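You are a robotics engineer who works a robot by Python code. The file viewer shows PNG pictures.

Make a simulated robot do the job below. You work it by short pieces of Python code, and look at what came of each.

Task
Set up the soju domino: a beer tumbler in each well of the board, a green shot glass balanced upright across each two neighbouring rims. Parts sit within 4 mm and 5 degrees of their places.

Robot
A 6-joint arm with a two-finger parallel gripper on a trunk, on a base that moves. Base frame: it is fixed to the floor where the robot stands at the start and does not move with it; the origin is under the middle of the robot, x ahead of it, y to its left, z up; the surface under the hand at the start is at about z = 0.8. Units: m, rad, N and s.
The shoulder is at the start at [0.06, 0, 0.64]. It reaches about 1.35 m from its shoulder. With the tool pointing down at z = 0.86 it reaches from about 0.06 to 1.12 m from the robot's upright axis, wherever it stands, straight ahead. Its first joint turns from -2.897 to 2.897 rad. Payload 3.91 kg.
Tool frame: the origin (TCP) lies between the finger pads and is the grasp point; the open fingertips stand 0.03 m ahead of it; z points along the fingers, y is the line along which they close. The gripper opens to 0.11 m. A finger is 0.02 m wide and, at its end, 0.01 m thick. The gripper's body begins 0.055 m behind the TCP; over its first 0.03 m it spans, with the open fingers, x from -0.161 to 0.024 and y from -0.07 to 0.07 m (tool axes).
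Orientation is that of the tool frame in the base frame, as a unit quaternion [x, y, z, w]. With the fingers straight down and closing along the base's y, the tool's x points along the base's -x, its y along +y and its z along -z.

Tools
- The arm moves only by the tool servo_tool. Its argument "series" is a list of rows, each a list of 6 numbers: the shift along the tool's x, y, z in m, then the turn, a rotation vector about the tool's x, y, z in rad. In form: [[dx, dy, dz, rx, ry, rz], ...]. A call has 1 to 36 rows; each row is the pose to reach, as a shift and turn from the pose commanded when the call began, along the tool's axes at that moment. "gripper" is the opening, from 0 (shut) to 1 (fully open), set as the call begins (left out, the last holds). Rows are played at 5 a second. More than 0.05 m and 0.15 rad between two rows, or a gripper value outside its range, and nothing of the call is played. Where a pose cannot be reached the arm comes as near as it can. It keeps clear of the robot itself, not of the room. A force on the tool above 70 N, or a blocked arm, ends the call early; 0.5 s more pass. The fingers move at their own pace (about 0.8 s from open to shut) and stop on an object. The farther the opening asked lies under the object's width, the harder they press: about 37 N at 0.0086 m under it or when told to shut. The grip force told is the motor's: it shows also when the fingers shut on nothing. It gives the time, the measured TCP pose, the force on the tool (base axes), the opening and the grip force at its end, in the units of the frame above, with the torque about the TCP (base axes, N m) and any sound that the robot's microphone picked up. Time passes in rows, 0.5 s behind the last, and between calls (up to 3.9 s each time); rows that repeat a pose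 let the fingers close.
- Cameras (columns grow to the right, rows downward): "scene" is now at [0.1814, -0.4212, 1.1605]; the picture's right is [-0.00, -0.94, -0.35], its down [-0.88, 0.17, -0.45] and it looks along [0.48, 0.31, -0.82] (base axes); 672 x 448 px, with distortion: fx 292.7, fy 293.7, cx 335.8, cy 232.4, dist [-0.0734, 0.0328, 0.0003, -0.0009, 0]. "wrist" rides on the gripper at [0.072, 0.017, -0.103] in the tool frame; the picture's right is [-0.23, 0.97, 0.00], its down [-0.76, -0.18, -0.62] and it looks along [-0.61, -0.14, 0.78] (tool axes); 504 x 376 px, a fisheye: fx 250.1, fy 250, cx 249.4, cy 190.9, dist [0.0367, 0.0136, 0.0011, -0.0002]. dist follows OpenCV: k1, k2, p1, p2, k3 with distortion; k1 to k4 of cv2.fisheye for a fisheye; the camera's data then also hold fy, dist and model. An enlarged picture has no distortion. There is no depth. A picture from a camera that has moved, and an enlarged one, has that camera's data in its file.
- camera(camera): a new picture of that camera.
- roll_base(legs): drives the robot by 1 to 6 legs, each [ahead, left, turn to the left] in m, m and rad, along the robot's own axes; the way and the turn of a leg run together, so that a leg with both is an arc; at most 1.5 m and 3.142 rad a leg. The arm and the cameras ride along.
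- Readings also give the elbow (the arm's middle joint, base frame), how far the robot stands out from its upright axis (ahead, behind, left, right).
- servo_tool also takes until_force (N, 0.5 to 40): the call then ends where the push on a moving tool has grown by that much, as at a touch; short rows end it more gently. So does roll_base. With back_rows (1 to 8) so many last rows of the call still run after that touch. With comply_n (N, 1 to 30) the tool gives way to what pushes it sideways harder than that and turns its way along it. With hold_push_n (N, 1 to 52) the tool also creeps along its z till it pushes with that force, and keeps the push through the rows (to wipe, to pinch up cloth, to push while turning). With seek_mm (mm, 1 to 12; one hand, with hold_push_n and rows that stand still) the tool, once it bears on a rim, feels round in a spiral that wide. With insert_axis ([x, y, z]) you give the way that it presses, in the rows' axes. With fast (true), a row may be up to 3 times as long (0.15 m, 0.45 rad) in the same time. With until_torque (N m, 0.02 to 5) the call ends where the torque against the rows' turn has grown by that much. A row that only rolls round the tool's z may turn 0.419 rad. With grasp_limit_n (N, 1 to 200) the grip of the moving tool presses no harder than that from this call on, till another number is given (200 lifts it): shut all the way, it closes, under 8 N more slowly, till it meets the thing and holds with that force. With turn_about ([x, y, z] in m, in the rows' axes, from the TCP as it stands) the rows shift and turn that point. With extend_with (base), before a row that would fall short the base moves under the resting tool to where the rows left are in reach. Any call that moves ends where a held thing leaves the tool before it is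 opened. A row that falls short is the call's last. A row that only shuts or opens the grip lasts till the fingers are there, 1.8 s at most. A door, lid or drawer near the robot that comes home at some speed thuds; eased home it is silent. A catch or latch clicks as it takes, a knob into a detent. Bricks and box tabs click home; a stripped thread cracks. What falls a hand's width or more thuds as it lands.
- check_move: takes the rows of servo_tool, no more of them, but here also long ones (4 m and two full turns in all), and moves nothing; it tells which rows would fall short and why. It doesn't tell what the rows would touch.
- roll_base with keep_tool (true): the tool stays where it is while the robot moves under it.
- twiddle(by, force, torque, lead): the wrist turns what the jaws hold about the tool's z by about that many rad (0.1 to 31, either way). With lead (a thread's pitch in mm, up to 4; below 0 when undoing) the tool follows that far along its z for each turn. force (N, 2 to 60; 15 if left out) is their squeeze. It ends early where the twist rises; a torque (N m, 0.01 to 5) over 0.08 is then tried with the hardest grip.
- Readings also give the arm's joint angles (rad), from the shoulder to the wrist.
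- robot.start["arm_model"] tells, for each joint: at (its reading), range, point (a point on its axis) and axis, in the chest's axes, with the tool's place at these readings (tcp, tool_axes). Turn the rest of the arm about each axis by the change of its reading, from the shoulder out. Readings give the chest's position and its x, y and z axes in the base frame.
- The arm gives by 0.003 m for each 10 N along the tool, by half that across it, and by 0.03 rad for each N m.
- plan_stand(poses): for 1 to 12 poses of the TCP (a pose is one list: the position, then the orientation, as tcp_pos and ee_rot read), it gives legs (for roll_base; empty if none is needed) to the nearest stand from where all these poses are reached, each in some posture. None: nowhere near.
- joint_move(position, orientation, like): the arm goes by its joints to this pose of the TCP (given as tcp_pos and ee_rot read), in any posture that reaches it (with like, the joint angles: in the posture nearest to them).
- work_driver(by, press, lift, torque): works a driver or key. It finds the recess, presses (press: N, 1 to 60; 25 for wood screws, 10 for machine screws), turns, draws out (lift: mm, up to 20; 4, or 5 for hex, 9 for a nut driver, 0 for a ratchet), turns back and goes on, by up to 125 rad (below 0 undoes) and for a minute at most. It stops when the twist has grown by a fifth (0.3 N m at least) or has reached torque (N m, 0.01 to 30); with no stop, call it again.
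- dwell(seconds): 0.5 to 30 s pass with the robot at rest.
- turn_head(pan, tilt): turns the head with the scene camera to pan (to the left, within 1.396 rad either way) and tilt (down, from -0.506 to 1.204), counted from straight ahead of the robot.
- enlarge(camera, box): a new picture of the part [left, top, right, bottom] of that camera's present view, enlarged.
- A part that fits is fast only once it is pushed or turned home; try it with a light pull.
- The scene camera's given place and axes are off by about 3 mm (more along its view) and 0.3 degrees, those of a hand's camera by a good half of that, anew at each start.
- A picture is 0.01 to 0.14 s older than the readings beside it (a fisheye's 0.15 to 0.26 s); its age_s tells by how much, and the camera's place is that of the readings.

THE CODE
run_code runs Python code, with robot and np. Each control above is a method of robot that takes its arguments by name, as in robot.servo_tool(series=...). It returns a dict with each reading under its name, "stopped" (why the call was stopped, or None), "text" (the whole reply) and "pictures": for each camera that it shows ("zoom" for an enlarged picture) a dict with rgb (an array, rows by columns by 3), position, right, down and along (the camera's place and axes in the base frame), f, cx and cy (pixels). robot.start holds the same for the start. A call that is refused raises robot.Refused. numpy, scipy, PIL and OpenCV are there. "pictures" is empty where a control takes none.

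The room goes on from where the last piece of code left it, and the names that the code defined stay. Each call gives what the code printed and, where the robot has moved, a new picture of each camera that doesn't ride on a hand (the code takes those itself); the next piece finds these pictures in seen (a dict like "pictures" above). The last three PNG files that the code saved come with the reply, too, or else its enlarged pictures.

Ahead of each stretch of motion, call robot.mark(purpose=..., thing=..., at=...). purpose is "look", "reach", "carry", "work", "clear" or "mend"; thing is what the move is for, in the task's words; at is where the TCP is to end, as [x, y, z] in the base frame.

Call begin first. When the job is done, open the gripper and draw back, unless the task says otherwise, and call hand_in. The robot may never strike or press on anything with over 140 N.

Request:
begin()

```text
The code runs in /workdir/runs/start0.
time: 0.0
tcp_pos: [0.0306, -0.4452, 1.0938]
ee_rot: [0.0, 1.0, -0.001, -0.001]
wrist_force: [-0.6, -0.4, 0.7]
torque: [-0.02, -0.02, 0.06]
finger_gap: 0.11
grip_force: 0.0
joint angles: [1.637, -0.246, 0.0, 1.768, 0.0, 1.62, -1.637]
elbow: [0.07, 0.0992, 1.2253]
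robot x, y, heading: [0.0011, -0.0015, 0.001]
stands out: [0.305, 0.305, 0.305, 0.514]
chest position: [0.0616, 0.0001, 0.6392]
chest axes: [[1.0, 0.0, -0.0009], [0.0, 1.0, 0.0009], [0.0009, -0.0009, 1.0]]
head pan, tilt: [0.354, -0.499]
at 0 s; pictures: scene
```

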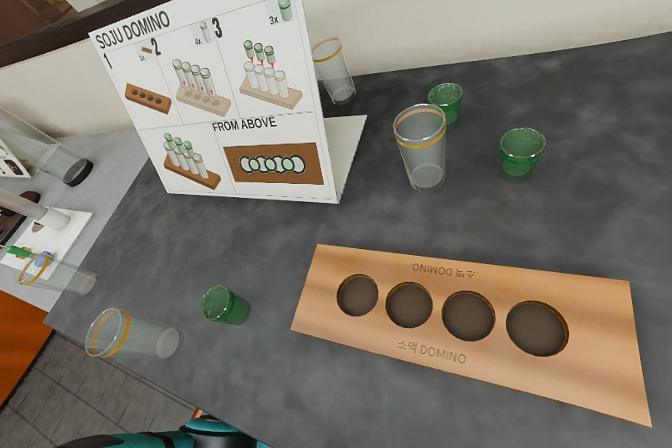

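```python
import json
s=robot.start
for k,v in s.items():
    if k!='pictures': print(k, v)
for k,v in s['pictures'].items():
    print(k,{a:b for a,b in v.items() if a!='rgb'})
from PIL import Image
r=robot.camera(camera='wrist')
print(r['text'])
w=r['pictures']['wrist']
print({a:b for a,b in w.items() if a!='rgb'})
Image.fromarray(w['rgb']).resize((1008,752),Image.LANCZOS).save('wrist0.png')
sc=s['pictures']['scene']
Image.fromarray(sc['rgb']).resize((1344,896),Image.LANCZOS).save('scene0.png')
z=robot.enlarge(camera='scene',box=[80,0,380,210])
print({a:b for a,b in z['pictures']['zoom'].items() if a!='rgb'}, z['pictures']['zoom']['rgb'].shape)
Image.fromarray(z['pictures']['zoom']['rgb']).save('z0.png')
```

```text
stopped None
text time: 0.0
tcp_pos: [0.0306, -0.4452, 1.0938]
ee_rot: [0.0, 1.0, -0.001, -0.001]
wrist_force: [-0.6, -0.4, 0.7]
torque: [-0.02, -0.02, 0.06]
finger_gap: 0.11
grip_force: 0.0
joint angles: [1.637, -0.246, 0.0, 1.768, 0.0, 1.62, -1.637]
elbow: [0.07, 0.0992, 1.2253]
robot x, y, heading: [0.0011, -0.0015, 0.001]
stands out: [0.305, 0.305, 0.305, 0.514]
chest position: [0.0616, 0.0001, 0.6392]
chest axes: [[1.0, 0.0, -0.0009], [0.0, 1.0, 0.0009], [0.0009, -0.0009, 1.0]]
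head pan, tilt: [0.354, -0.499]
time 0.0
tcp_pos [0.0306, -0.4452, 1.0938]
ee_rot [0.0, 1.0, -0.001, -0.001]
wrist_force [-0.6, -0.4, 0.7]
torque [-0.02, -0.02, 0.06]
finger_gap 0.11
grip_force 0.0
joint angles [1.637, -0.246, 0.0, 1.768, 0.0, 1.62, -1.637]
elbow [0.07, 0.0992, 1.2253]
robot x, y, heading [0.0011, -0.0015, 0.001]
stands out [0.305, 0.305, 0.305, 0.514]
chest position [0.0616, 0.0001, 0.6392]
chest axes [[1.0, 0.0, -0.0009], [0.0, 1.0, 0.0009], [0.0009, -0.0009, 1.0]]
head pan, tilt [0.354, -0.499]
arm_model {'at': [1.63764, -0.24662, 0.0, 1.76784, -0.00035, 1.61967, -1.63782], 'range': [[-2.86234, 2.86234], [-1.46608, 2.05949], [0.0, 0.0], [0.03491, 2.56563], [-2.86234, 2.86234], [-2.00713, 2.00713], [-3.00197, 3.00197]], 'point': [[-0.0004, 0.0004, -0.1494], [-0.0006, 0.0005, 0.0006], [0.0022, 0.044, 0.173], [0.0056, 0.1007, 0.5867], [-0.006, -0.0715, 0.6416], [-0.0308, -0.4423, 0.6604], [-0.0308, -0.4424, 0.5904]], 'axis': [[0.0009, -0.0009, -1.0], [0.9978, -0.0668, 0.0009], [0.0, 0.0, 0.0], [0.9978, -0.0668, 0.0009], [-0.0667, -0.9965, 0.0503], [0.9978, -0.0668, 0.0006], [0.0005, -0.0016, -1.0]], 'slides': [False, False, False, False, False, False, False], 'tcp': [-0.0307, -0.4426, 0.4554], 'tool_axes': [[-1.0, -0.0002, -0.0005], [-0.0002, 1.0, -0.0016], [0.0005, -0.0016, -1.0]]}
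scene {'position': array([ 0.1814, -0.4212,  1.1605]), 'right': array([-3.000e-04, -9.376e-01, -3.478e-01]), 'down': array([-0.8782,  0.1666, -0.4483]), 'along': array([ 0.4783,  0.3053, -0.8234]), 'f': 292.7, 'cx': 335.8, 'cy': 232.4, 'fy': 293.7, 'dist': array([-0.0734,  0.0328,  0.0003, -0.0009,  0.    ]), 'model': 'radial', 'age_s': 0.04}
wrist {'position': array([-0.042 , -0.4284,  1.1975]), 'right': array([0.2285, 0.9736, 0.0015]), 'down': array([ 0.7619, -0.1798,  0.6223]), 'along': array([ 0.6061, -0.141 , -0.7828]), 'f': 250.1, 'cx': 249.4, 'cy': 190.9, 'fy': 250.0, 'dist': array([ 0.0367,  0.0136,  0.0011, -0.0002]), 'model': 'fisheye', 'age_s': 0.17}
taken
{'position': array([-0.042 , -0.4284,  1.1975]), 'right': array([0.2285, 0.9736, 0.0015]), 'down': array([ 0.7619, -0.1798,  0.6223]), 'along': array([ 0.6061, -0.141 , -0.7828]), 'f': 250.1, 'cx': 249.4, 'cy': 190.9, 'fy': 250.0, 'dist': array([ 0.0367,  0.0136,  0.0011, -0.0002]), 'model': 'fisheye', 'age_s': 0.17}
{'position': array([ 0.1814, -0.4212,  1.1605]), 'right': array([-3.000e-04, -9.376e-01, -3.478e-01]), 'down': array([-0.8782,  0.1666, -0.4483]), 'along': array([ 0.4783,  0.3053, -0.8234]), 'f': 600.3, 'cx': 561.4, 'cy': 493.8, 'age_s': 0.04} (448, 672, 3)
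at 0 s; pictures: wrist0.png, scene0.png, z0.png
```

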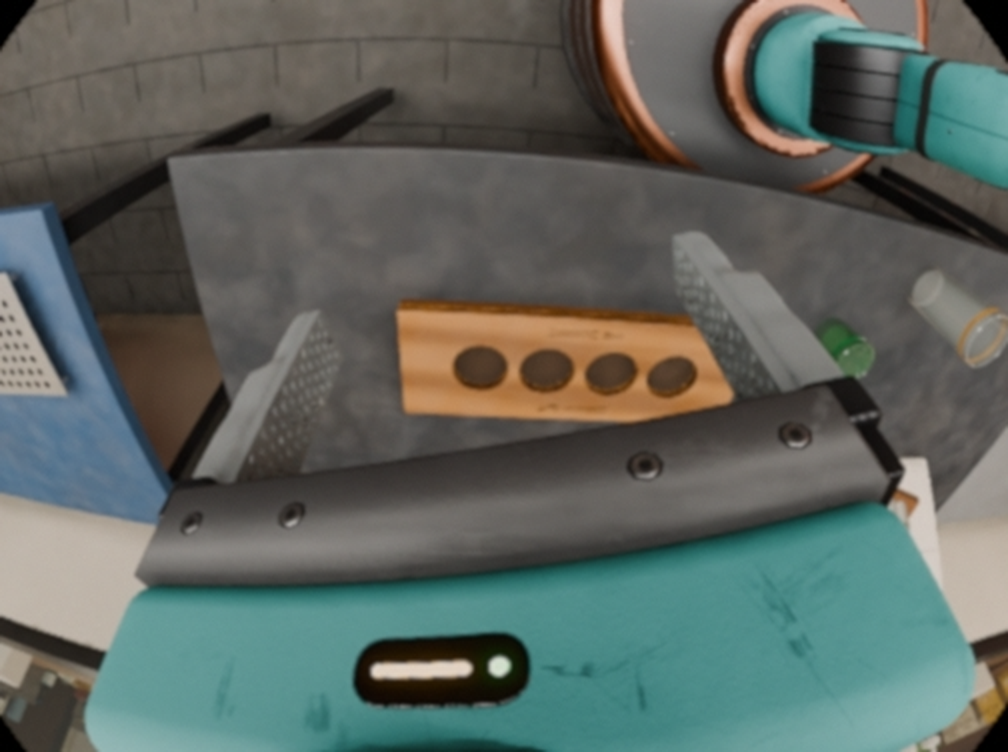

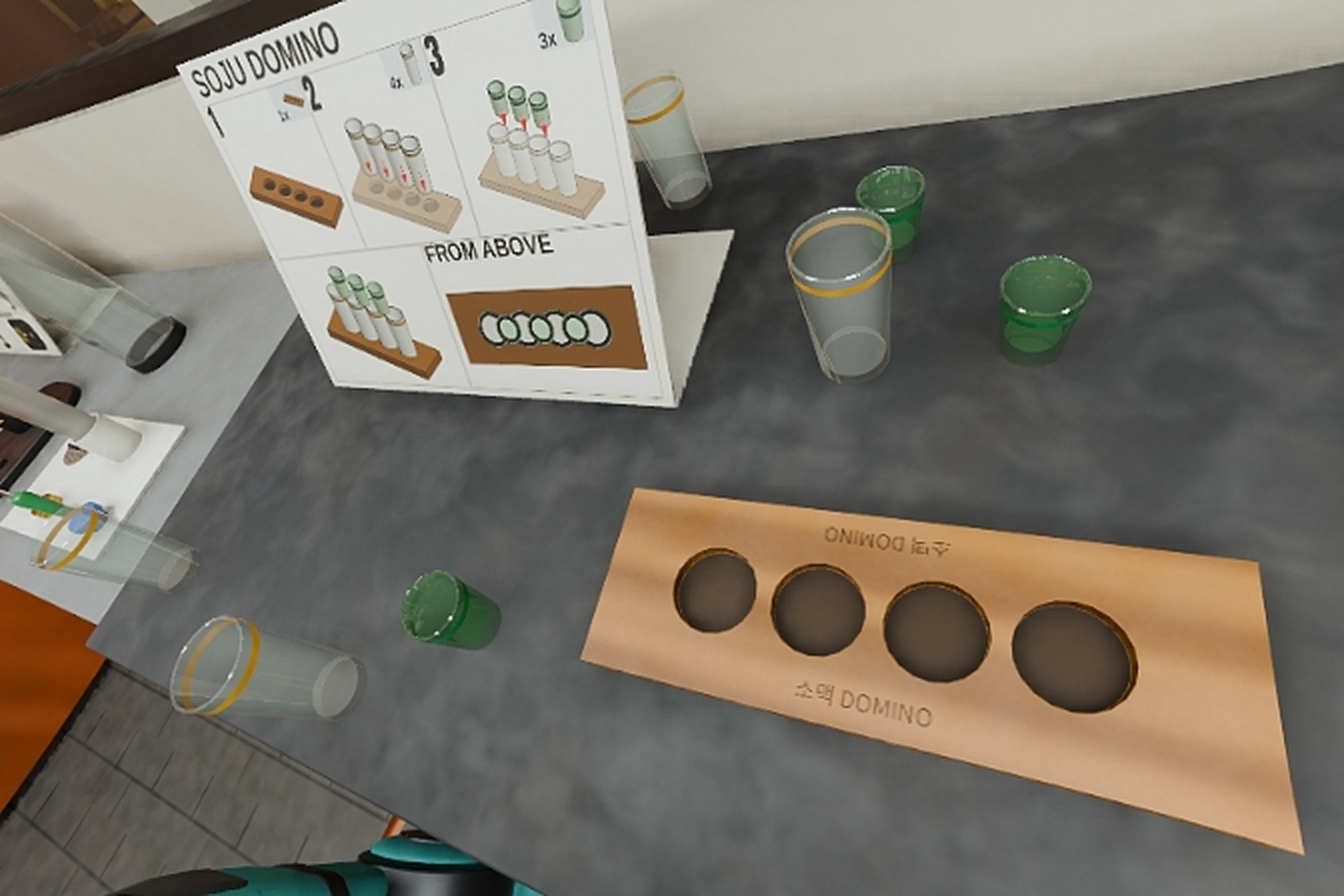

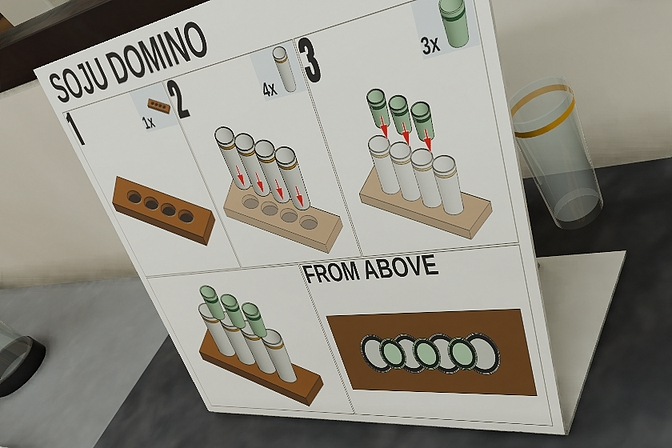

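```python
import cv2
from scipy.spatial.transform import Rotation as Rot
from scipy.optimize import least_squares
def Kof(c): return np.array([[c['f'],0,c['cx']],[0,c.get('fy',c['f']),c['cy']],[0,0,1.]])
def Rof(c):
    M=np.stack([c['right'],c['down'],c['along']],1)
    u,_,vt=np.linalg.svd(M); return u@vt
def ray(c,uv):
    uv=np.atleast_2d(np.array(uv,float)).reshape(-1,1,2)
    m=c.get('model')
    if m=='fisheye': n=cv2.fisheye.undistortPoints(uv,Kof(c),np.array(c['dist'],float))
    elif m=='radial': n=cv2.undistortPointsIter(uv,Kof(c),np.array(c['dist'],float),None,None,(3,100,1e-10))
    else: n=cv2.undistortPoints(uv,Kof(c),None)
    n=n.reshape(-1,2); d=np.c_[n,np.ones(len(n))]@Rof(c).T
    return d/np.linalg.norm(d,axis=1,keepdims=True)
def proj(c,P):
    P=np.atleast_2d(np.array(P,float)); q=(P-c['position'])@Rof(c)
    m=c.get('model')
    if m=='fisheye':
        rr=np.hypot(q[:,0],q[:,1]); th=np.arctan2(rr,q[:,2]); k=c['dist']
        td=th*(1+k[0]*th**2+k[1]*th**4+k[2]*th**6+k[3]*th**8)
        n=q[:,:2]/np.maximum(rr,1e-12)[:,None]*td[:,None]
        return n*[c['f'],c['fy']]+[c['cx'],c['cy']]
    d=np.array(c['dist'],float) if m=='radial' else None
    return cv2.projectPoints(q,np.zeros(3),np.zeros(3),Kof(c),d)[0].reshape(-1,2)
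def onz(c,uv,z):
    d=ray(c,uv); t=(z-c['position'][2])/d[:,2]; return c['position']+d*t[:,None]
def tri(obs):
    A=np.zeros((3,3));b=np.zeros(3);L=[]
    for c,uv in obs:
        d=ray(c,uv)[0]; M=np.eye(3)-np.outer(d,d); A+=M; b+=M@c['position']; L.append((M,c['position']))
    p=np.linalg.solve(A,b); return p,[float(np.linalg.norm(M@(p-o))) for M,o in L]
np.set_printoptions(precision=4,suppress=True)
sc0=sc; w0=w
pairs={'b1':((317.5,244),(733/2,406/2)),'b2':((290.5,329),(692/2,322/2)),'b3':((652,427),(398/2,308/2)),'b4':((629,281),(405/2,412/2)),
'w1':((357.5,295),(671/2,376/2)),'w2':((409,305),(611/2,373/2)),'w3':((468.5,316),(546/2,370/2)),'w4':((537,328),(480/2,367/2))}
for k,(a,b) in pairs.items(): print(k,tri([(sc0,a),(w0,b)]))
for k,uv in {'T1':(427,178),'T2':(343,95),'T3':(168,342),'T4':(88,283),'S1':(515,170),'S2':(444,120),'S3':(238,311),'cardL':(167,193),'cardR':(338,203),'cardB':(367,115),'tabc':(44,322),'tabe':(255,445),'wall1':(355,76),'wall2':(670,32),'tabl':(148,160)}.items(): print(k,onz(sc0,uv,0.8))
for uv in [(168,156),(450,146),(800,190),(1000,250),(225,410)]: print(onz(w0,np.array(uv)/2,0.8))
Z={}
for k,box in {'A':[380,70,560,200],'B':[0,235,200,368],'C':[280,225,672,440]}.items():
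    z=robot.enlarge(camera='scene',box=box)['pictures']['zoom']; Z[k]=z
    print(k,z['rgb'].shape,z['f'])
    Image.fromarray(z['rgb']).resize((z['rgb'].shape[1]*2,z['rgb'].shape[0]*2),Image.LANCZOS).save(f'z{k}.png')
```

```text
b1 (array([ 0.3983, -0.2364,  0.7615]), [0.0039416272392077565, 0.003941627239207702])
b2 (array([ 0.23  , -0.2826,  0.8442]), [0.033977720240529065, 0.033977720240529134])
b3 (array([ 0.1534, -0.5659,  0.8119]), [0.0005255878836802084, 0.00052558788368034])
b4 (array([ 0.2712, -0.6003,  0.8138]), [0.0013455605026847287, 0.0013455605026846645])
w1 (array([ 0.2872, -0.3248,  0.8152]), [0.0025600631139668126, 0.002560063113966847])
w2 (array([ 0.2689, -0.386 ,  0.8149]), [0.001966884394158664, 0.0019668843941586887])
w3 (array([ 0.2508, -0.448 ,  0.8143]), [0.0018712601794774475, 0.0018712601794774188])
w4 (array([ 0.2333, -0.5096,  0.8133]), [0.0013668790481962676, 0.0013668790481964745])
T1 [[ 0.4542 -0.4301  0.8   ]]
T2 [[ 0.7028 -0.3033  0.8   ]]
T3 [[ 0.2461 -0.0012  0.8   ]]
T4 [[0.3753 0.2765 0.8   ]]
S1 [[ 0.4371 -0.544   0.8   ]]
S2 [[ 0.5611 -0.4737  0.8   ]]
S3 [[ 0.2862 -0.1304  0.8   ]]
cardL [[0.569 0.119 0.8  ]]
cardR [[ 0.4427 -0.2913  0.8   ]]
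cardB [[ 0.6237 -0.3488  0.8   ]]
tabc [[0.3006 0.3708 0.8   ]]
tabe [[ 0.1207 -0.1841  0.8   ]]
wall1 [[ 0.7523 -0.3305  0.8   ]]
wall2 [[ 0.611  -0.7793  0.8   ]]
tabl [[0.7076 0.24   0.8   ]]
[[-0.0437 -0.722   0.8   ]]
[[ 0.0291 -0.4834  0.8   ]]
[[ 0.1166 -0.1926  0.8   ]]
[[0.2101 0.0991 0.8   ]]
[[ 0.2332 -0.8218  0.8   ]]
A (448, 672, 3) 959.1
B (448, 672, 3) 935.4
C (448, 672, 3) 482.1
at 0 s; pictures: zA.png, zB.png, zC.png
```

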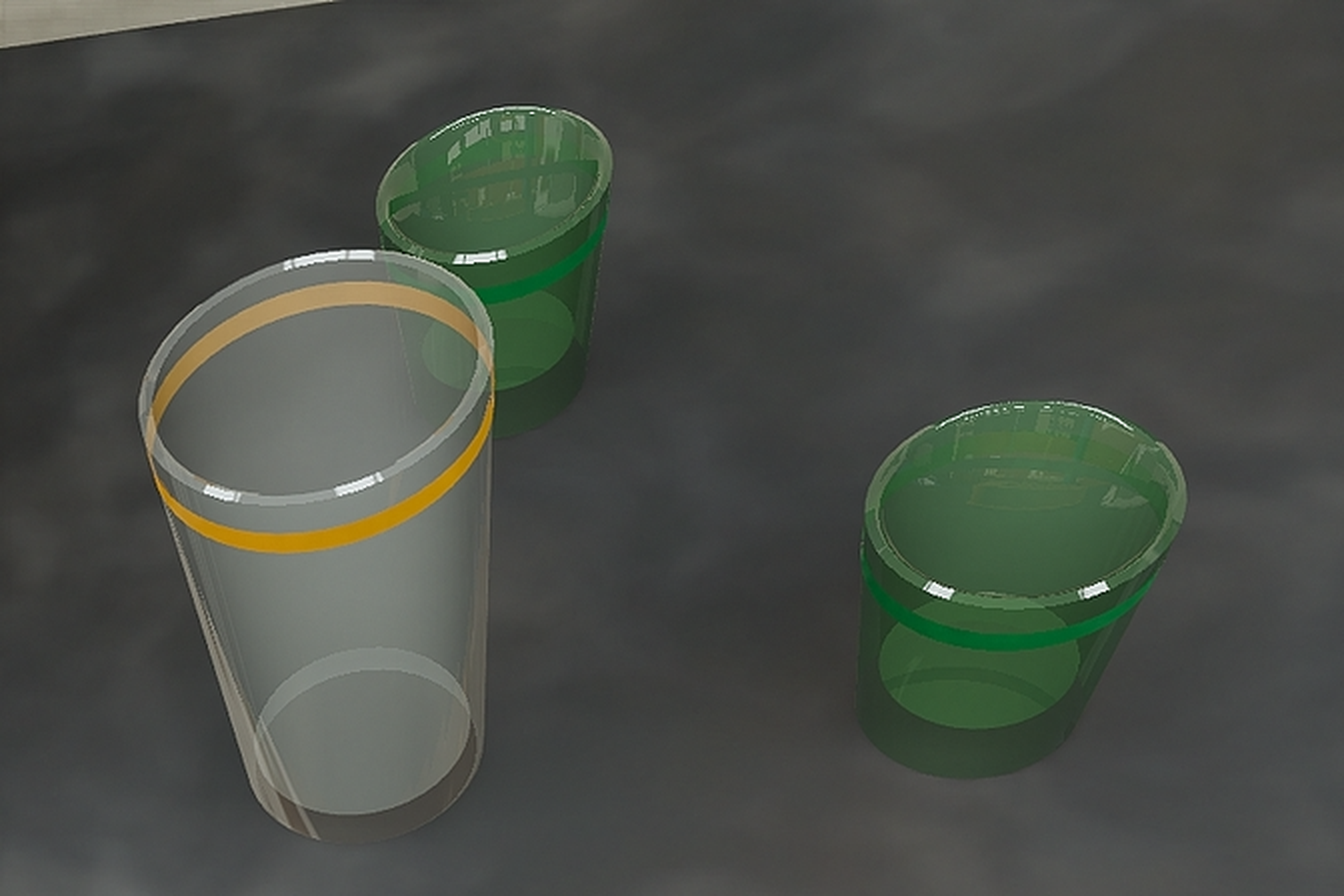

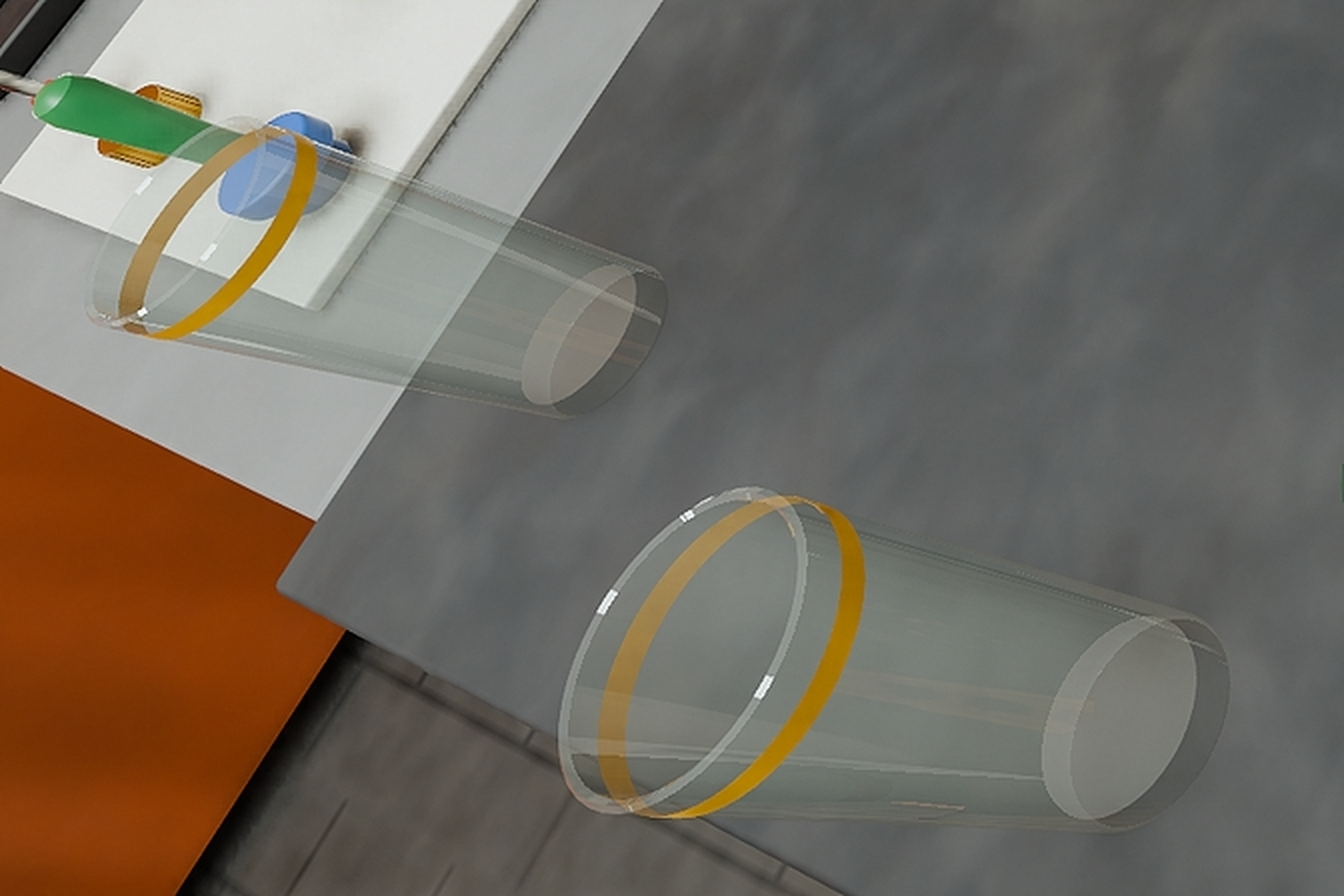

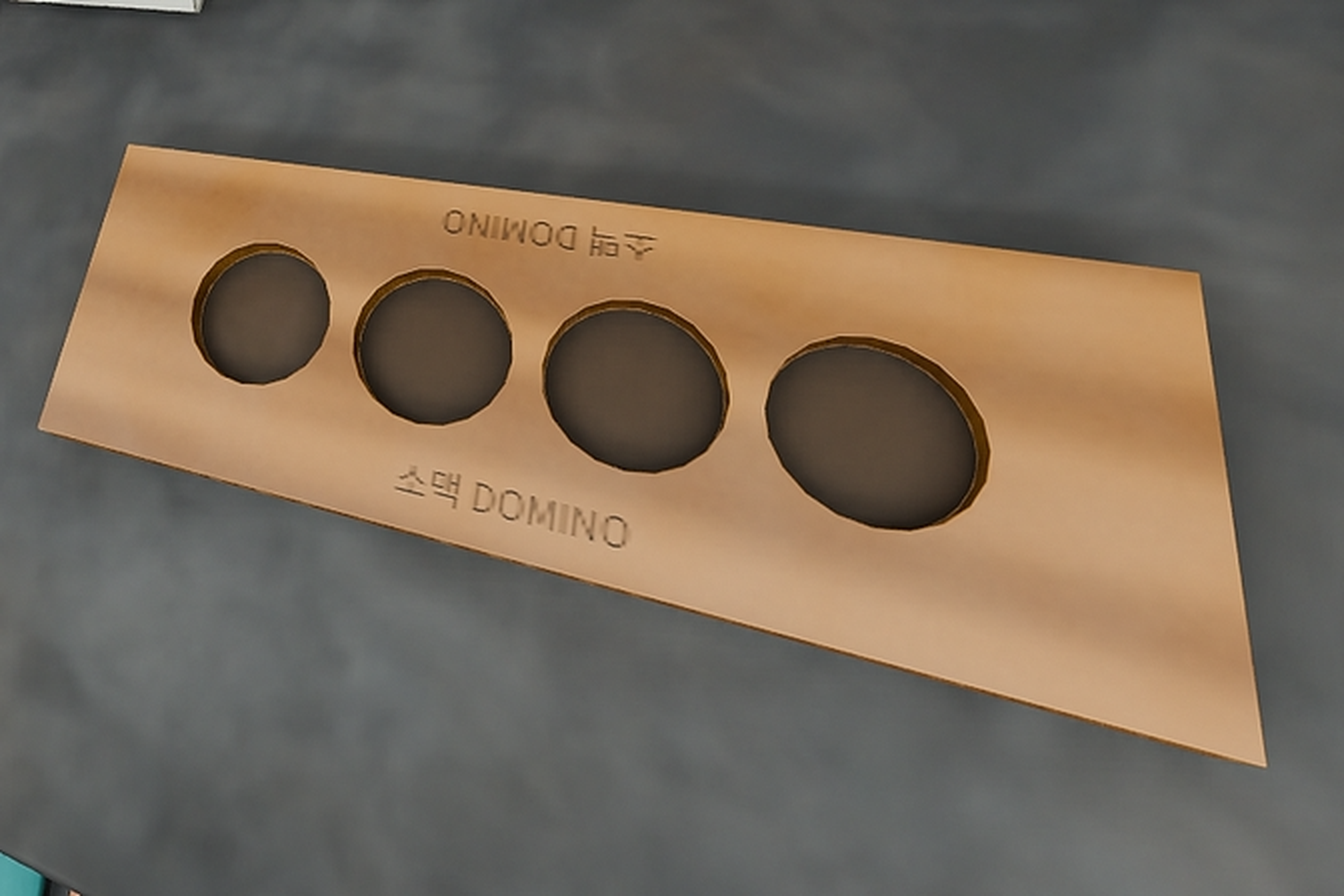

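```python
a=np.arctan2(0.3006+0.0437,0.3708+0.722); print('table angle',np.degrees(a))
U=np.array([np.cos(a),-np.sin(a),0]);V=np.array([np.sin(a),np.cos(a),0])
def uv(p): p=np.atleast_2d(p); return np.c_[p@U,p@V,p[:,2]]
def onplane(c,px,n,d0):
    d=ray(c,px); t=(d0-c['position']@n)/(d@n); return c['position']+d*t[:,None]
cl=onz(sc0,(167,193),0.8)[0]; cr=onz(sc0,(338,203),0.8)[0]
print('card',uv(cl),uv(cr),uv(onz(sc0,(367,115),0.803)))
print('card top-left',uv(onplane(sc0,(89,33),V,cl@V)), 'right edge',uv(onplane(sc0,(303,0),V,cr@V)))
print('far edge',uv(onz(sc0,[(355,76),(670,32)],0.8)),'front',uv(onz(sc0,[(44,322),(255,445)],0.8)))
OBJ={'T1':[0.4542,-0.4301],'T2':[0.7028,-0.3033],'T3':[0.2461,-0.0012],'T4':[0.3753,0.2765],'S1':[0.4371,-0.544],'S2':[0.5611,-0.4737],'S3':[0.2862,-0.1304]}
for k,p in OBJ.items(): print(k,uv(np.r_[p,0.8]))
def circ(c,r,n=72):
    t=np.linspace(0,2*np.pi,n,endpoint=False); return np.array(c)+r*np.c_[np.cos(t),np.sin(t),0*t]
SIZE={'scene':(672,448),'wrist':(504,376)}
def zoom(name,cam,pts,m=1.15):
    q=proj(cam,pts); W,H=SIZE[name]
    lo=q.min(0);hi=q.max(0);c=(lo+hi)/2; s=max((hi-lo)[0]/W,(hi-lo)[1]/H)*m; s=min(max(s,1/6),1)
    hw=np.array([W,H])*s/2; c=np.clip(c,hw,np.array([W,H])-hw)
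    box=[int(round(x)) for x in np.r_[c-hw,c+hw]]
    return robot.enlarge(camera=name,box=box)['pictures']['zoom']
def glasspts(k,xy,z0=0.8):
    h,r=(0.125,0.031) if k[0]=='T' else (0.065,0.026)
    return np.r_[circ([*xy,z0],r*0.85),circ([*xy,z0+h],r)]
Z0={}
for k,p in OBJ.items(): Z0['s',k]=zoom('scene',sc0,glasspts(k,p))
for k in ['T3','S3']: Z0['w',k]=zoom('wrist',w0,glasspts(k,OBJ[k]))
WELL=np.array([[0.2872,-0.3248,0.814],[0.2689,-0.386,0.814],[0.2508,-0.448,0.814],[0.2333,-0.5096,0.814]])
for i in range(4):
    Z0['s',f'W{i+1}']=zoom('scene',sc0,circ(WELL[i],0.03)); Z0['w',f'W{i+1}']=zoom('wrist',w0,circ(WELL[i],0.03))
def sheet(ims,fn,cols=2):
    h=max(i.shape[0] for i in ims);w_=max(i.shape[1] for i in ims);rows=(len(ims)+cols-1)//cols
    S=np.zeros((rows*h,cols*w_,3),np.uint8)
    for n,i in enumerate(ims): S[n//cols*h:n//cols*h+i.shape[0],n%cols*w_:n%cols*w_+i.shape[1]]=i
    Image.fromarray(S).save(fn)
sheet([Z0['s',k]['rgb'] for k in ['T1','T2','T3','T4']],'a.png')
sheet([Z0['s',k]['rgb'] for k in ['S1','S2','S3','W3']],'b.png')
sheet([Z0['w',k]['rgb'] for k in ['T3','S3','W1','W4']],'c.png')
print({a:b for a,b in Z0['w','T3'].items() if a!='rgb'})
```

```text
table angle 17.487670693383087
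card [[0.507  0.2845 0.8   ]] [[ 0.5098 -0.1448  0.8   ]] [[ 0.6963 -0.1469  0.803 ]]
card top-left [[0.6638 0.2845 1.062 ]] right edge [[ 0.6434 -0.1448  1.0258]]
far edge [[ 0.8168 -0.0891  0.8   ]
 [ 0.8169 -0.5597  0.8   ]] front [[ 0.1753  0.444   0.8   ]
 [ 0.1704 -0.1394  0.8   ]]
T1 [[ 0.5625 -0.2737  0.8   ]]
T2 [[ 0.7615 -0.0781  0.8   ]]
T3 [[0.2351 0.0728 0.8   ]]
T4 [[0.2749 0.3765 0.8   ]]
S1 [[ 0.5804 -0.3875  0.8   ]]
S2 [[ 0.6775 -0.2832  0.8   ]]
S3 [[ 0.3122 -0.0384  0.8   ]]
{'position': array([-0.042 , -0.4284,  1.1975]), 'right': array([0.2285, 0.9736, 0.0015]), 'down': array([ 0.7619, -0.1798,  0.6223]), 'along': array([ 0.6061, -0.141 , -0.7828]), 'f': 690.2, 'cx': -533.7, 'cy': 371.7, 'age_s': 0.17}
at 0 s; pictures: a.png, b.png, c.png
```

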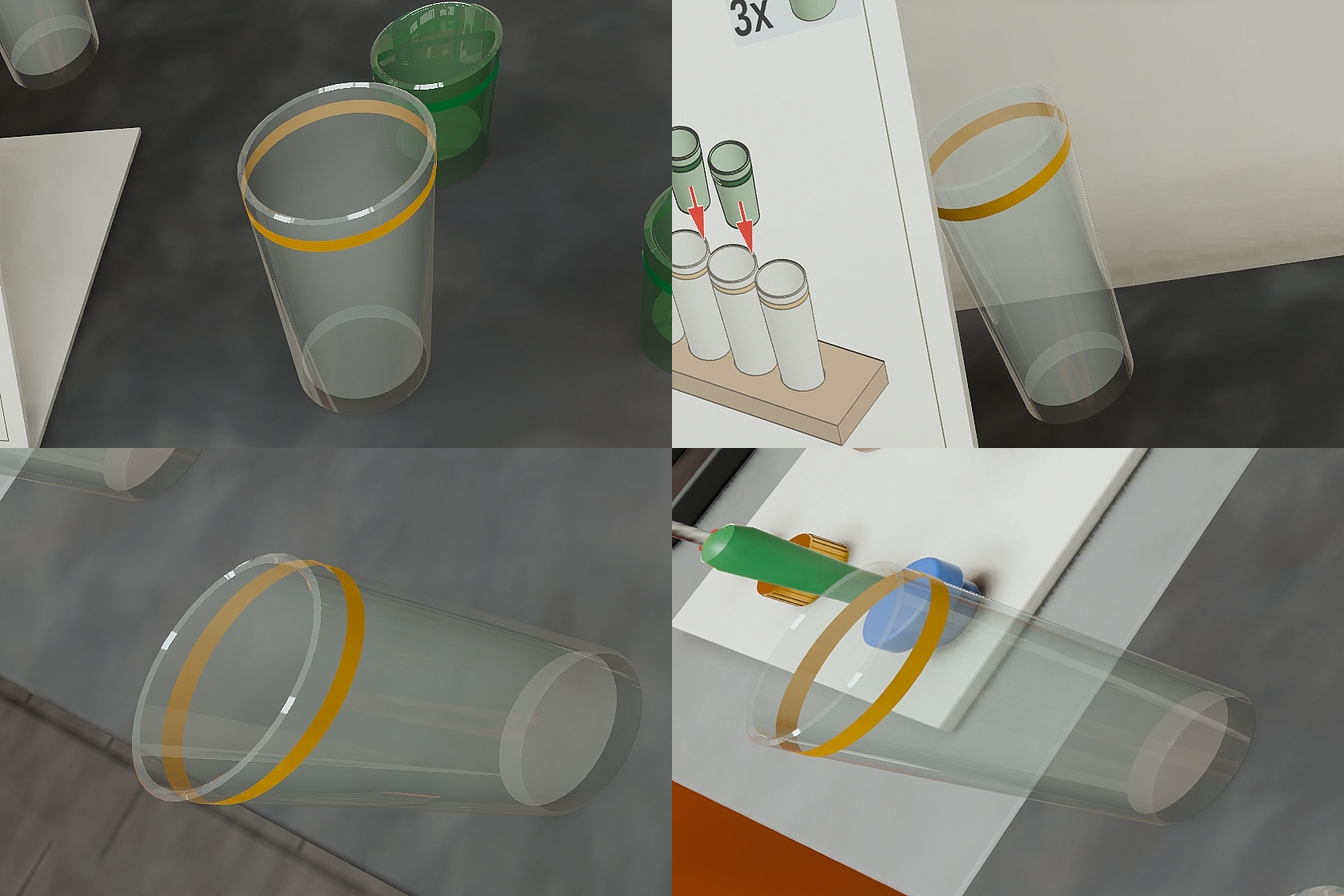

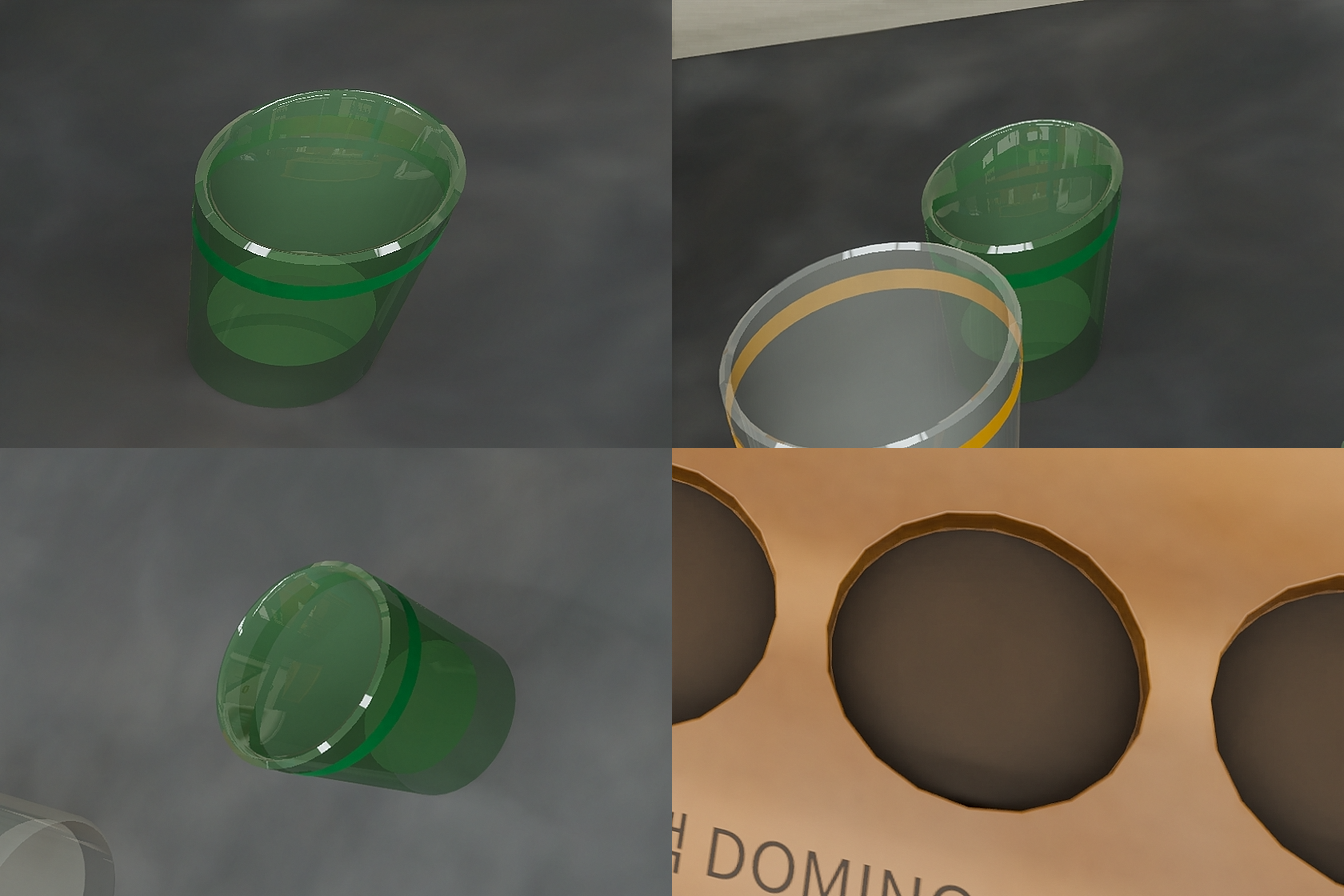

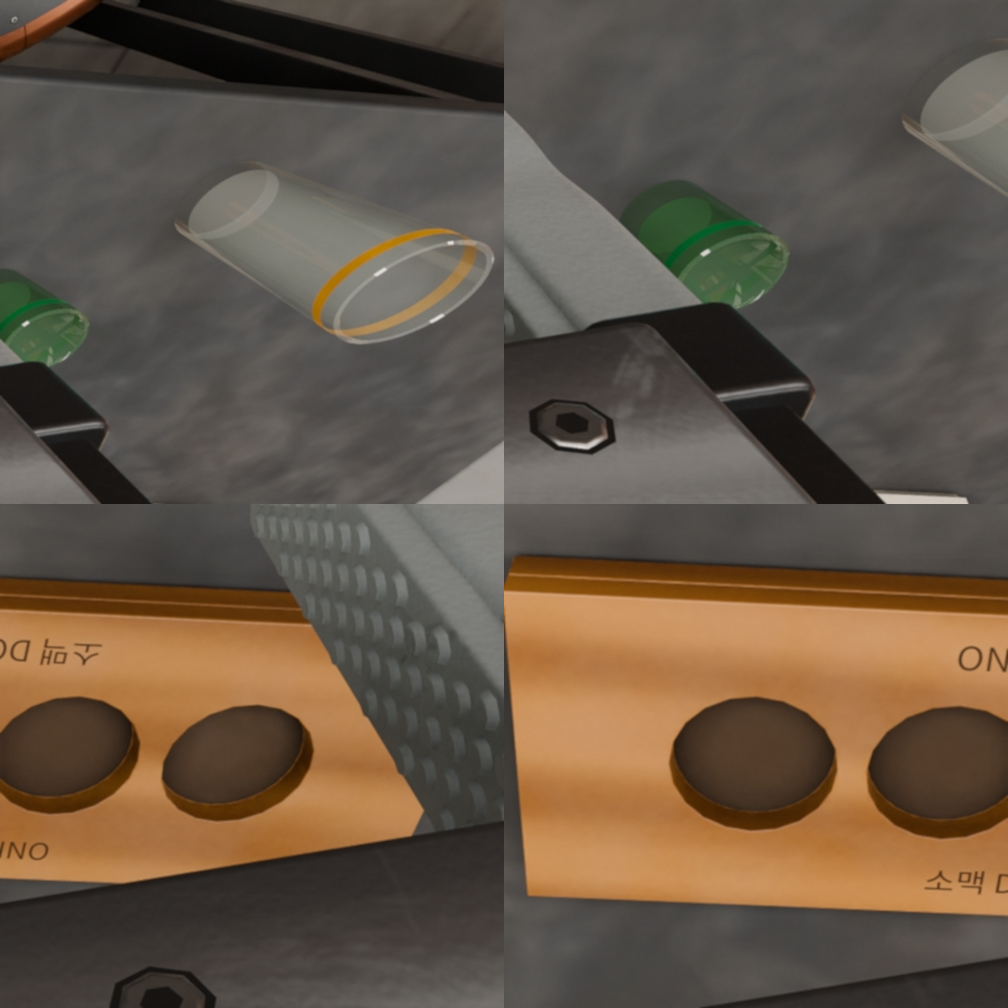

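```python
from scipy.ndimage import map_coordinates, gaussian_filter
def cdist(cam,px,c,r):
    # signed approx pixel distance of px to horizontal circle
    px=np.array(px,float)
    def g(p): P=onz(cam,p,c[2]); return np.hypot(P[:,0]-c[0],P[:,1]-c[1])-r
    g0=g(px); gx=g(px+[0.5,0])-g0; gy=g(px+[0,0.5])-g0
    return g0/(np.hypot(gx,gy)*2+1e-12)
M={('s','T1','rim'):[(238,165),(250,130),(285,101),(330,85),(370,82),(410,92),(434,120),(436,145),(420,182),(380,213),(325,225),(275,219),(245,195)],
('s','T1','base'):[(305,393),(325,409),(355,414),(390,407),(418,388),(430,365)],
('s','T3','rim'):np.array([(133,735),(142,680),(163,635),(226,572),(275,553),(310,570),(321,610),(312,665),(290,712),(240,772),(180,801),(145,785)])-[0,448],
('s','T3','base'):np.array([(625,658),(642,695),(634,745),(605,790),(565,813)])-[0,448],
('w','T3','rim'):[(333,322),(345,297),(378,270),(415,250),(455,240),(485,243),(494,258),(478,290),(440,321),(395,340),(355,344)],
('s','S1','rim'):[(194,190),(203,155),(240,115),(290,96),(340,89),(400,99),(450,128),(466,168),(450,215),(400,252),(320,267),(250,255),(208,225)],
('s','S1','base'):[(192,362),(215,390),(250,404),(285,407),(325,400),(360,380),(377,357)],
('s','S3','rim'):np.array([(217,700),(226,650),(255,603),(295,570),(330,561),(370,575),(390,620),(383,675),(368,706),(328,751),(275,769),(232,748)])-[0,448],
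('s','S3','base'):np.array([(500,658),(515,695),(508,735),(480,775),(440,794)])-[0,448],
('w','S3','rim'):np.array([(683,268),(705,245),(735,230),(765,228),(787,243),(786,268),(765,293),(740,306)])-[504,0]}
def res(p):
    zt,Th,Tr,Tb,Sh,Sr,Sb=p[:7]; xy=dict(zip(['T1','T3','S1','S3'],p[7:].reshape(-1,2)))
    o=[]
    for (c,k,f),px in M.items():
        h,r={('T','rim'):(Th,Tr),('T','base'):(0,Tb),('S','rim'):(Sh,Sr),('S','base'):(0,Sb)}[k[0],f]
        o.append(cdist(Z0[c,k],px,[*xy[k],zt+h],r))
    return np.concatenate(o)
p0=np.r_[0.8,0.11,0.029,0.024,0.06,0.024,0.02,np.ravel([OBJ[k] for k in ['T1','T3','S1','S3']])]
f=least_squares(res,p0,loss='soft_l1',x_scale=0.001); print(f.x,np.std(f.fun))
def draw(cam,circles,scale=1,img=None):
    im=cam['rgb'].copy() if img is None else img
    if scale!=1 and img is None: im=cv2.resize(im,None,fx=scale,fy=scale,interpolation=cv2.INTER_CUBIC)
    for c,r in circles:
        for q in (proj(cam,circ(c,r,60))+0.5)*scale-0.5:
            if np.all(np.abs(q)<5000): cv2.circle(im,(int(round(q[0]*16)),int(round(q[1]*16))),12,(255,0,0),-1,cv2.LINE_AA,4)
    return im
def snap(cam,chan,c,r,sign=0,win=6,n=90,thr=2.0,sel=None,dirv=None):
    P=circ(c,r,n); q=proj(cam,P); t=np.roll(q,-1,0)-np.roll(q,1,0); nn=np.c_[t[:,1],-t[:,0]]; nn/=np.linalg.norm(nn,axis=1,keepdims=True)
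    ref=(proj(cam,circ(c,r+1e-3,n))-q) if dirv is None else (proj(cam,P+np.array(dirv)*1e-3)-q)
    dd=(nn*ref).sum(1)/np.linalg.norm(ref,axis=1); nn*=np.sign(dd)[:,None]
    s=np.arange(-win,win+0.01,0.25); out=[]
    H,W=chan.shape
    for i in range(n):
        if dirv is not None and abs(dd[i])<0.45: continue
        if sel is not None and not sel(P[i],q[i]): continue
        L=q[i]+s[:,None]*nn[i]
        if L.min()<1 or L[:,0].max()>W-2 or L[:,1].max()>H-2: continue
        v=map_coordinates(chan,[L[:,1],L[:,0]],order=3,prefilter=False); g=np.gradient(v)*4
        g=np.abs(g) if sign==0 else g*sign
        j=g.argmax()
        if g[j]>thr and 0<j<len(s)-1: out.append(L[j])
    return np.array(out).reshape(-1,2)
def ch(cam,kind):
    I=cam['rgb'].astype(float)
    c={'y':I[...,0]-I[...,2],'g':I[...,1]-(I[...,0]+I[...,2])/2,'l':I.mean(2)}[kind]
    return gaussian_filter(c,0.8)
# wells
WP={}
for i in range(4):
    k=f'W{i+1}'
    for c in 'sw':
        cam=Z0[c,k]; p=np.r_[WELL[i][:2],0.027]
        for win in (14,5,3):
            px=snap(cam,ch(cam,'l'),[p[0],p[1],0.814],p[2],sign=1,win=win)
            p=least_squares(lambda p:cdist(cam,px,[p[0],p[1],0.814],p[2]),p,loss='cauchy',x_scale=0.001).x
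        WP[c,k]=px; print(k,c,p,len(px))
    g=least_squares(lambda p:np.concatenate([cdist(Z0[c,k],WP[c,k],p[:3],p[3]) for c in 'sw']),np.r_[WELL[i],0.027],x_scale=0.001); print('  joint',g.x,np.std(g.fun))
zt,Th,Tr,Tb,Sh,Sr,Sb=f.x[:7]
xy=dict(zip(['T1','T3','S1','S3'],f.x[7:].reshape(-1,2)))
sheet([draw(Z0[c,k],[([*xy[k],zt],Tb if k[0]=='T' else Sb),([*xy[k],zt+(Th if k[0]=='T' else Sh)],Tr if k[0]=='T' else Sr)]) for c,k in [('s','T1'),('s','T3'),('s','S1'),('w','T3')]],'a.png')
```

```text
[ 0.7955  0.1109  0.0304  0.0247  0.0548  0.0243  0.0198  0.4567 -0.4307
  0.2442 -0.0057  0.4384 -0.5451  0.2863 -0.1295] 4.710112811522827
W1 s [ 0.2887 -0.3213  0.0273] 44
W1 w [ 0.2901 -0.3261  0.0271] 90
  joint [ 0.2874 -0.3248  0.8172  0.026 ] 4.603433919197007
W2 s [ 0.2704 -0.3833  0.0274] 90
W2 w [ 0.272  -0.3877  0.0271] 90
  joint [ 0.2697 -0.3846  0.8169  0.0271] 5.4400413662314575
W3 s [ 0.2522 -0.4454  0.0274] 90
W3 w [ 0.2536 -0.4493  0.0271] 90
  joint [ 0.2518 -0.4461  0.8161  0.0272] 5.10239727834983
W4 s [ 0.2339 -0.5075  0.0274] 90
W4 w [ 0.2354 -0.5109  0.0271] 90
  joint [ 0.2337 -0.5076  0.8157  0.0272] 4.721148869180964
at 0 s; pictures: a.png
```

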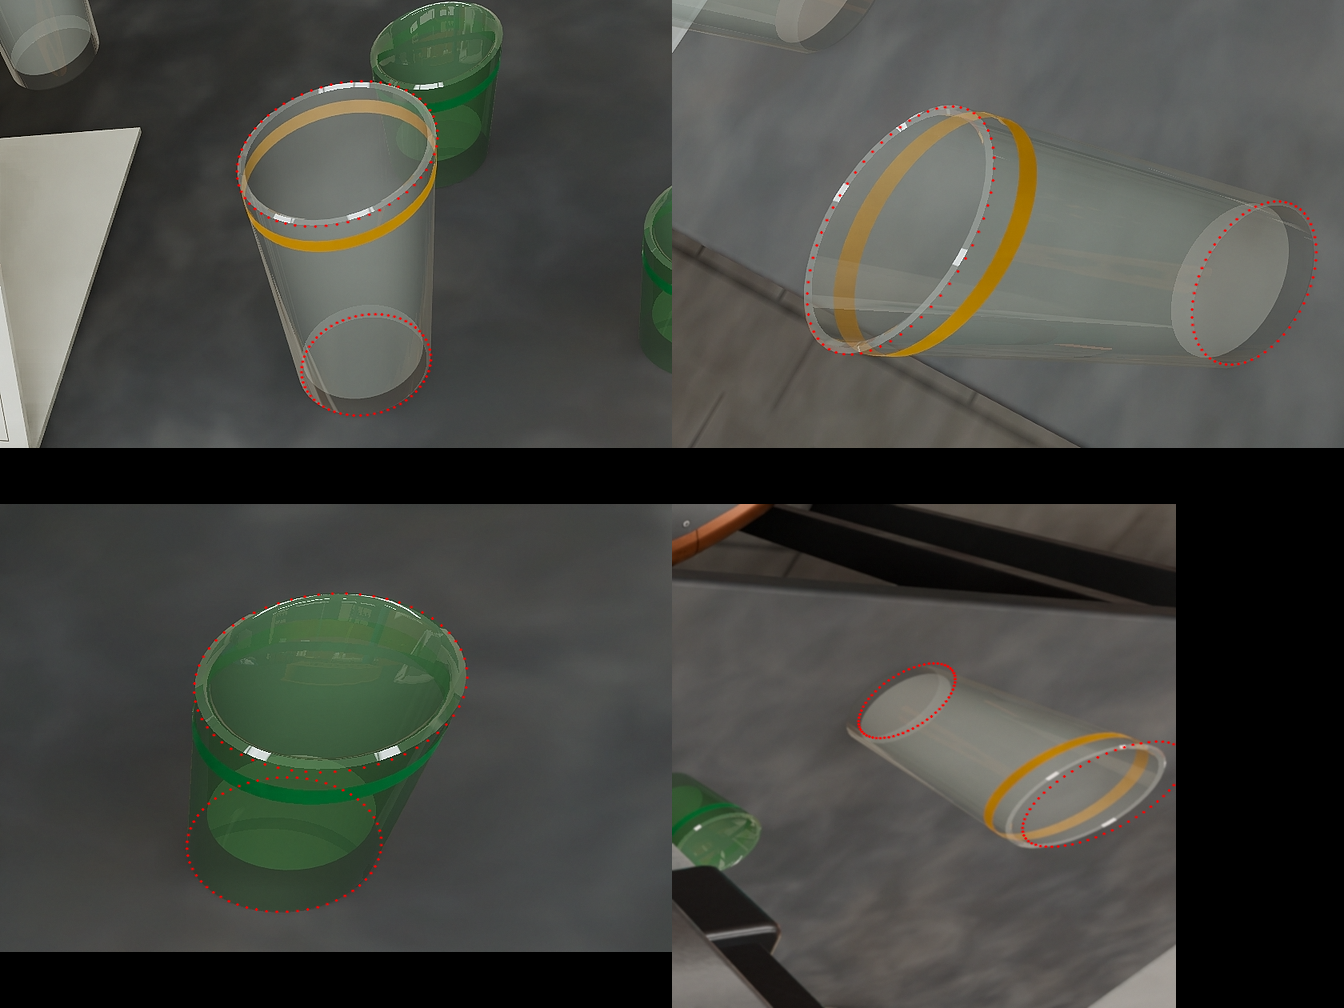

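```python
print('wall-floor',uv(onz(w0,np.array([(105,316),(200,316)])/2,0.0)))
for uw in (0.817,0.85,0.9):
    print(uw,'wall top scene',uv(onplane(sc0,[(0,68),(88,37),(0,42),(70,12)],U,uw)))
    print('wall top wrist',uv(onplane(w0,np.array([(0,620),(95,660),(1005,640),(970,650)])/2,U,uw)))
ims=[]
for box in ([10,100,150,240],[0,236,140,376],[384,200,504,376],[320,100,470,270]):
    z=robot.enlarge(camera='wrist',box=box)['pictures']['zoom']; ims.append(z); print(z['f'],z['cx'],z['cy'])
WZ=ims
sheet([i['rgb'] for i in ims],'a.png')
z=robot.enlarge(camera='scene',box=[0,0,240,160])['pictures']['zoom']; ZL=z
z2=robot.enlarge(camera='scene',box=[40,330,340,448])['pictures']['zoom']
sheet([z['rgb'],z2['rgb']],'b.png')
```

```text
wall-floor [[ 0.8548 -1.6778  0.    ]
 [ 0.8475 -1.2836  0.    ]]
0.817 wall top scene [[0.817  1.1253 1.0127]
 [0.817  0.5682 1.0144]
 [0.817  0.9411 1.063 ]
 [0.817  0.5408 1.064 ]]
wall top wrist [[ 0.817  -1.2292  1.0189]
 [ 0.817  -0.9941  1.0299]
 [ 0.817   0.6703  1.0307]
 [ 0.817   0.5453  1.0265]]
0.85 wall top scene [[0.85   1.2193 1.0033]
 [0.85   0.6266 1.005 ]
 [0.85   1.0232 1.0568]
 [0.85   0.5974 1.0578]]
wall top wrist [[ 0.85   -1.2658  1.0108]
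 [ 0.85   -1.0201  1.0223]
 [ 0.85    0.7197  1.0232]
 [ 0.85    0.5891  1.0187]]
0.9 wall top scene [[0.9    1.3616 0.989 ]
 [0.9    0.715  0.9909]
 [0.9    1.1477 1.0473]
 [0.9    0.6833 1.0485]]
wall top wrist [[ 0.9    -1.3213  0.9986]
 [ 0.9    -1.0594  1.0108]
 [ 0.9     0.7947  1.0117]
 [ 0.9     0.6555  1.007 ]]
521.7 721.8 317.7
258.3 553.7 -50.1
239.5 -9.7 -9.7
545.5 -155.8 270.9
at 0 s; pictures: a.png, b.png
```

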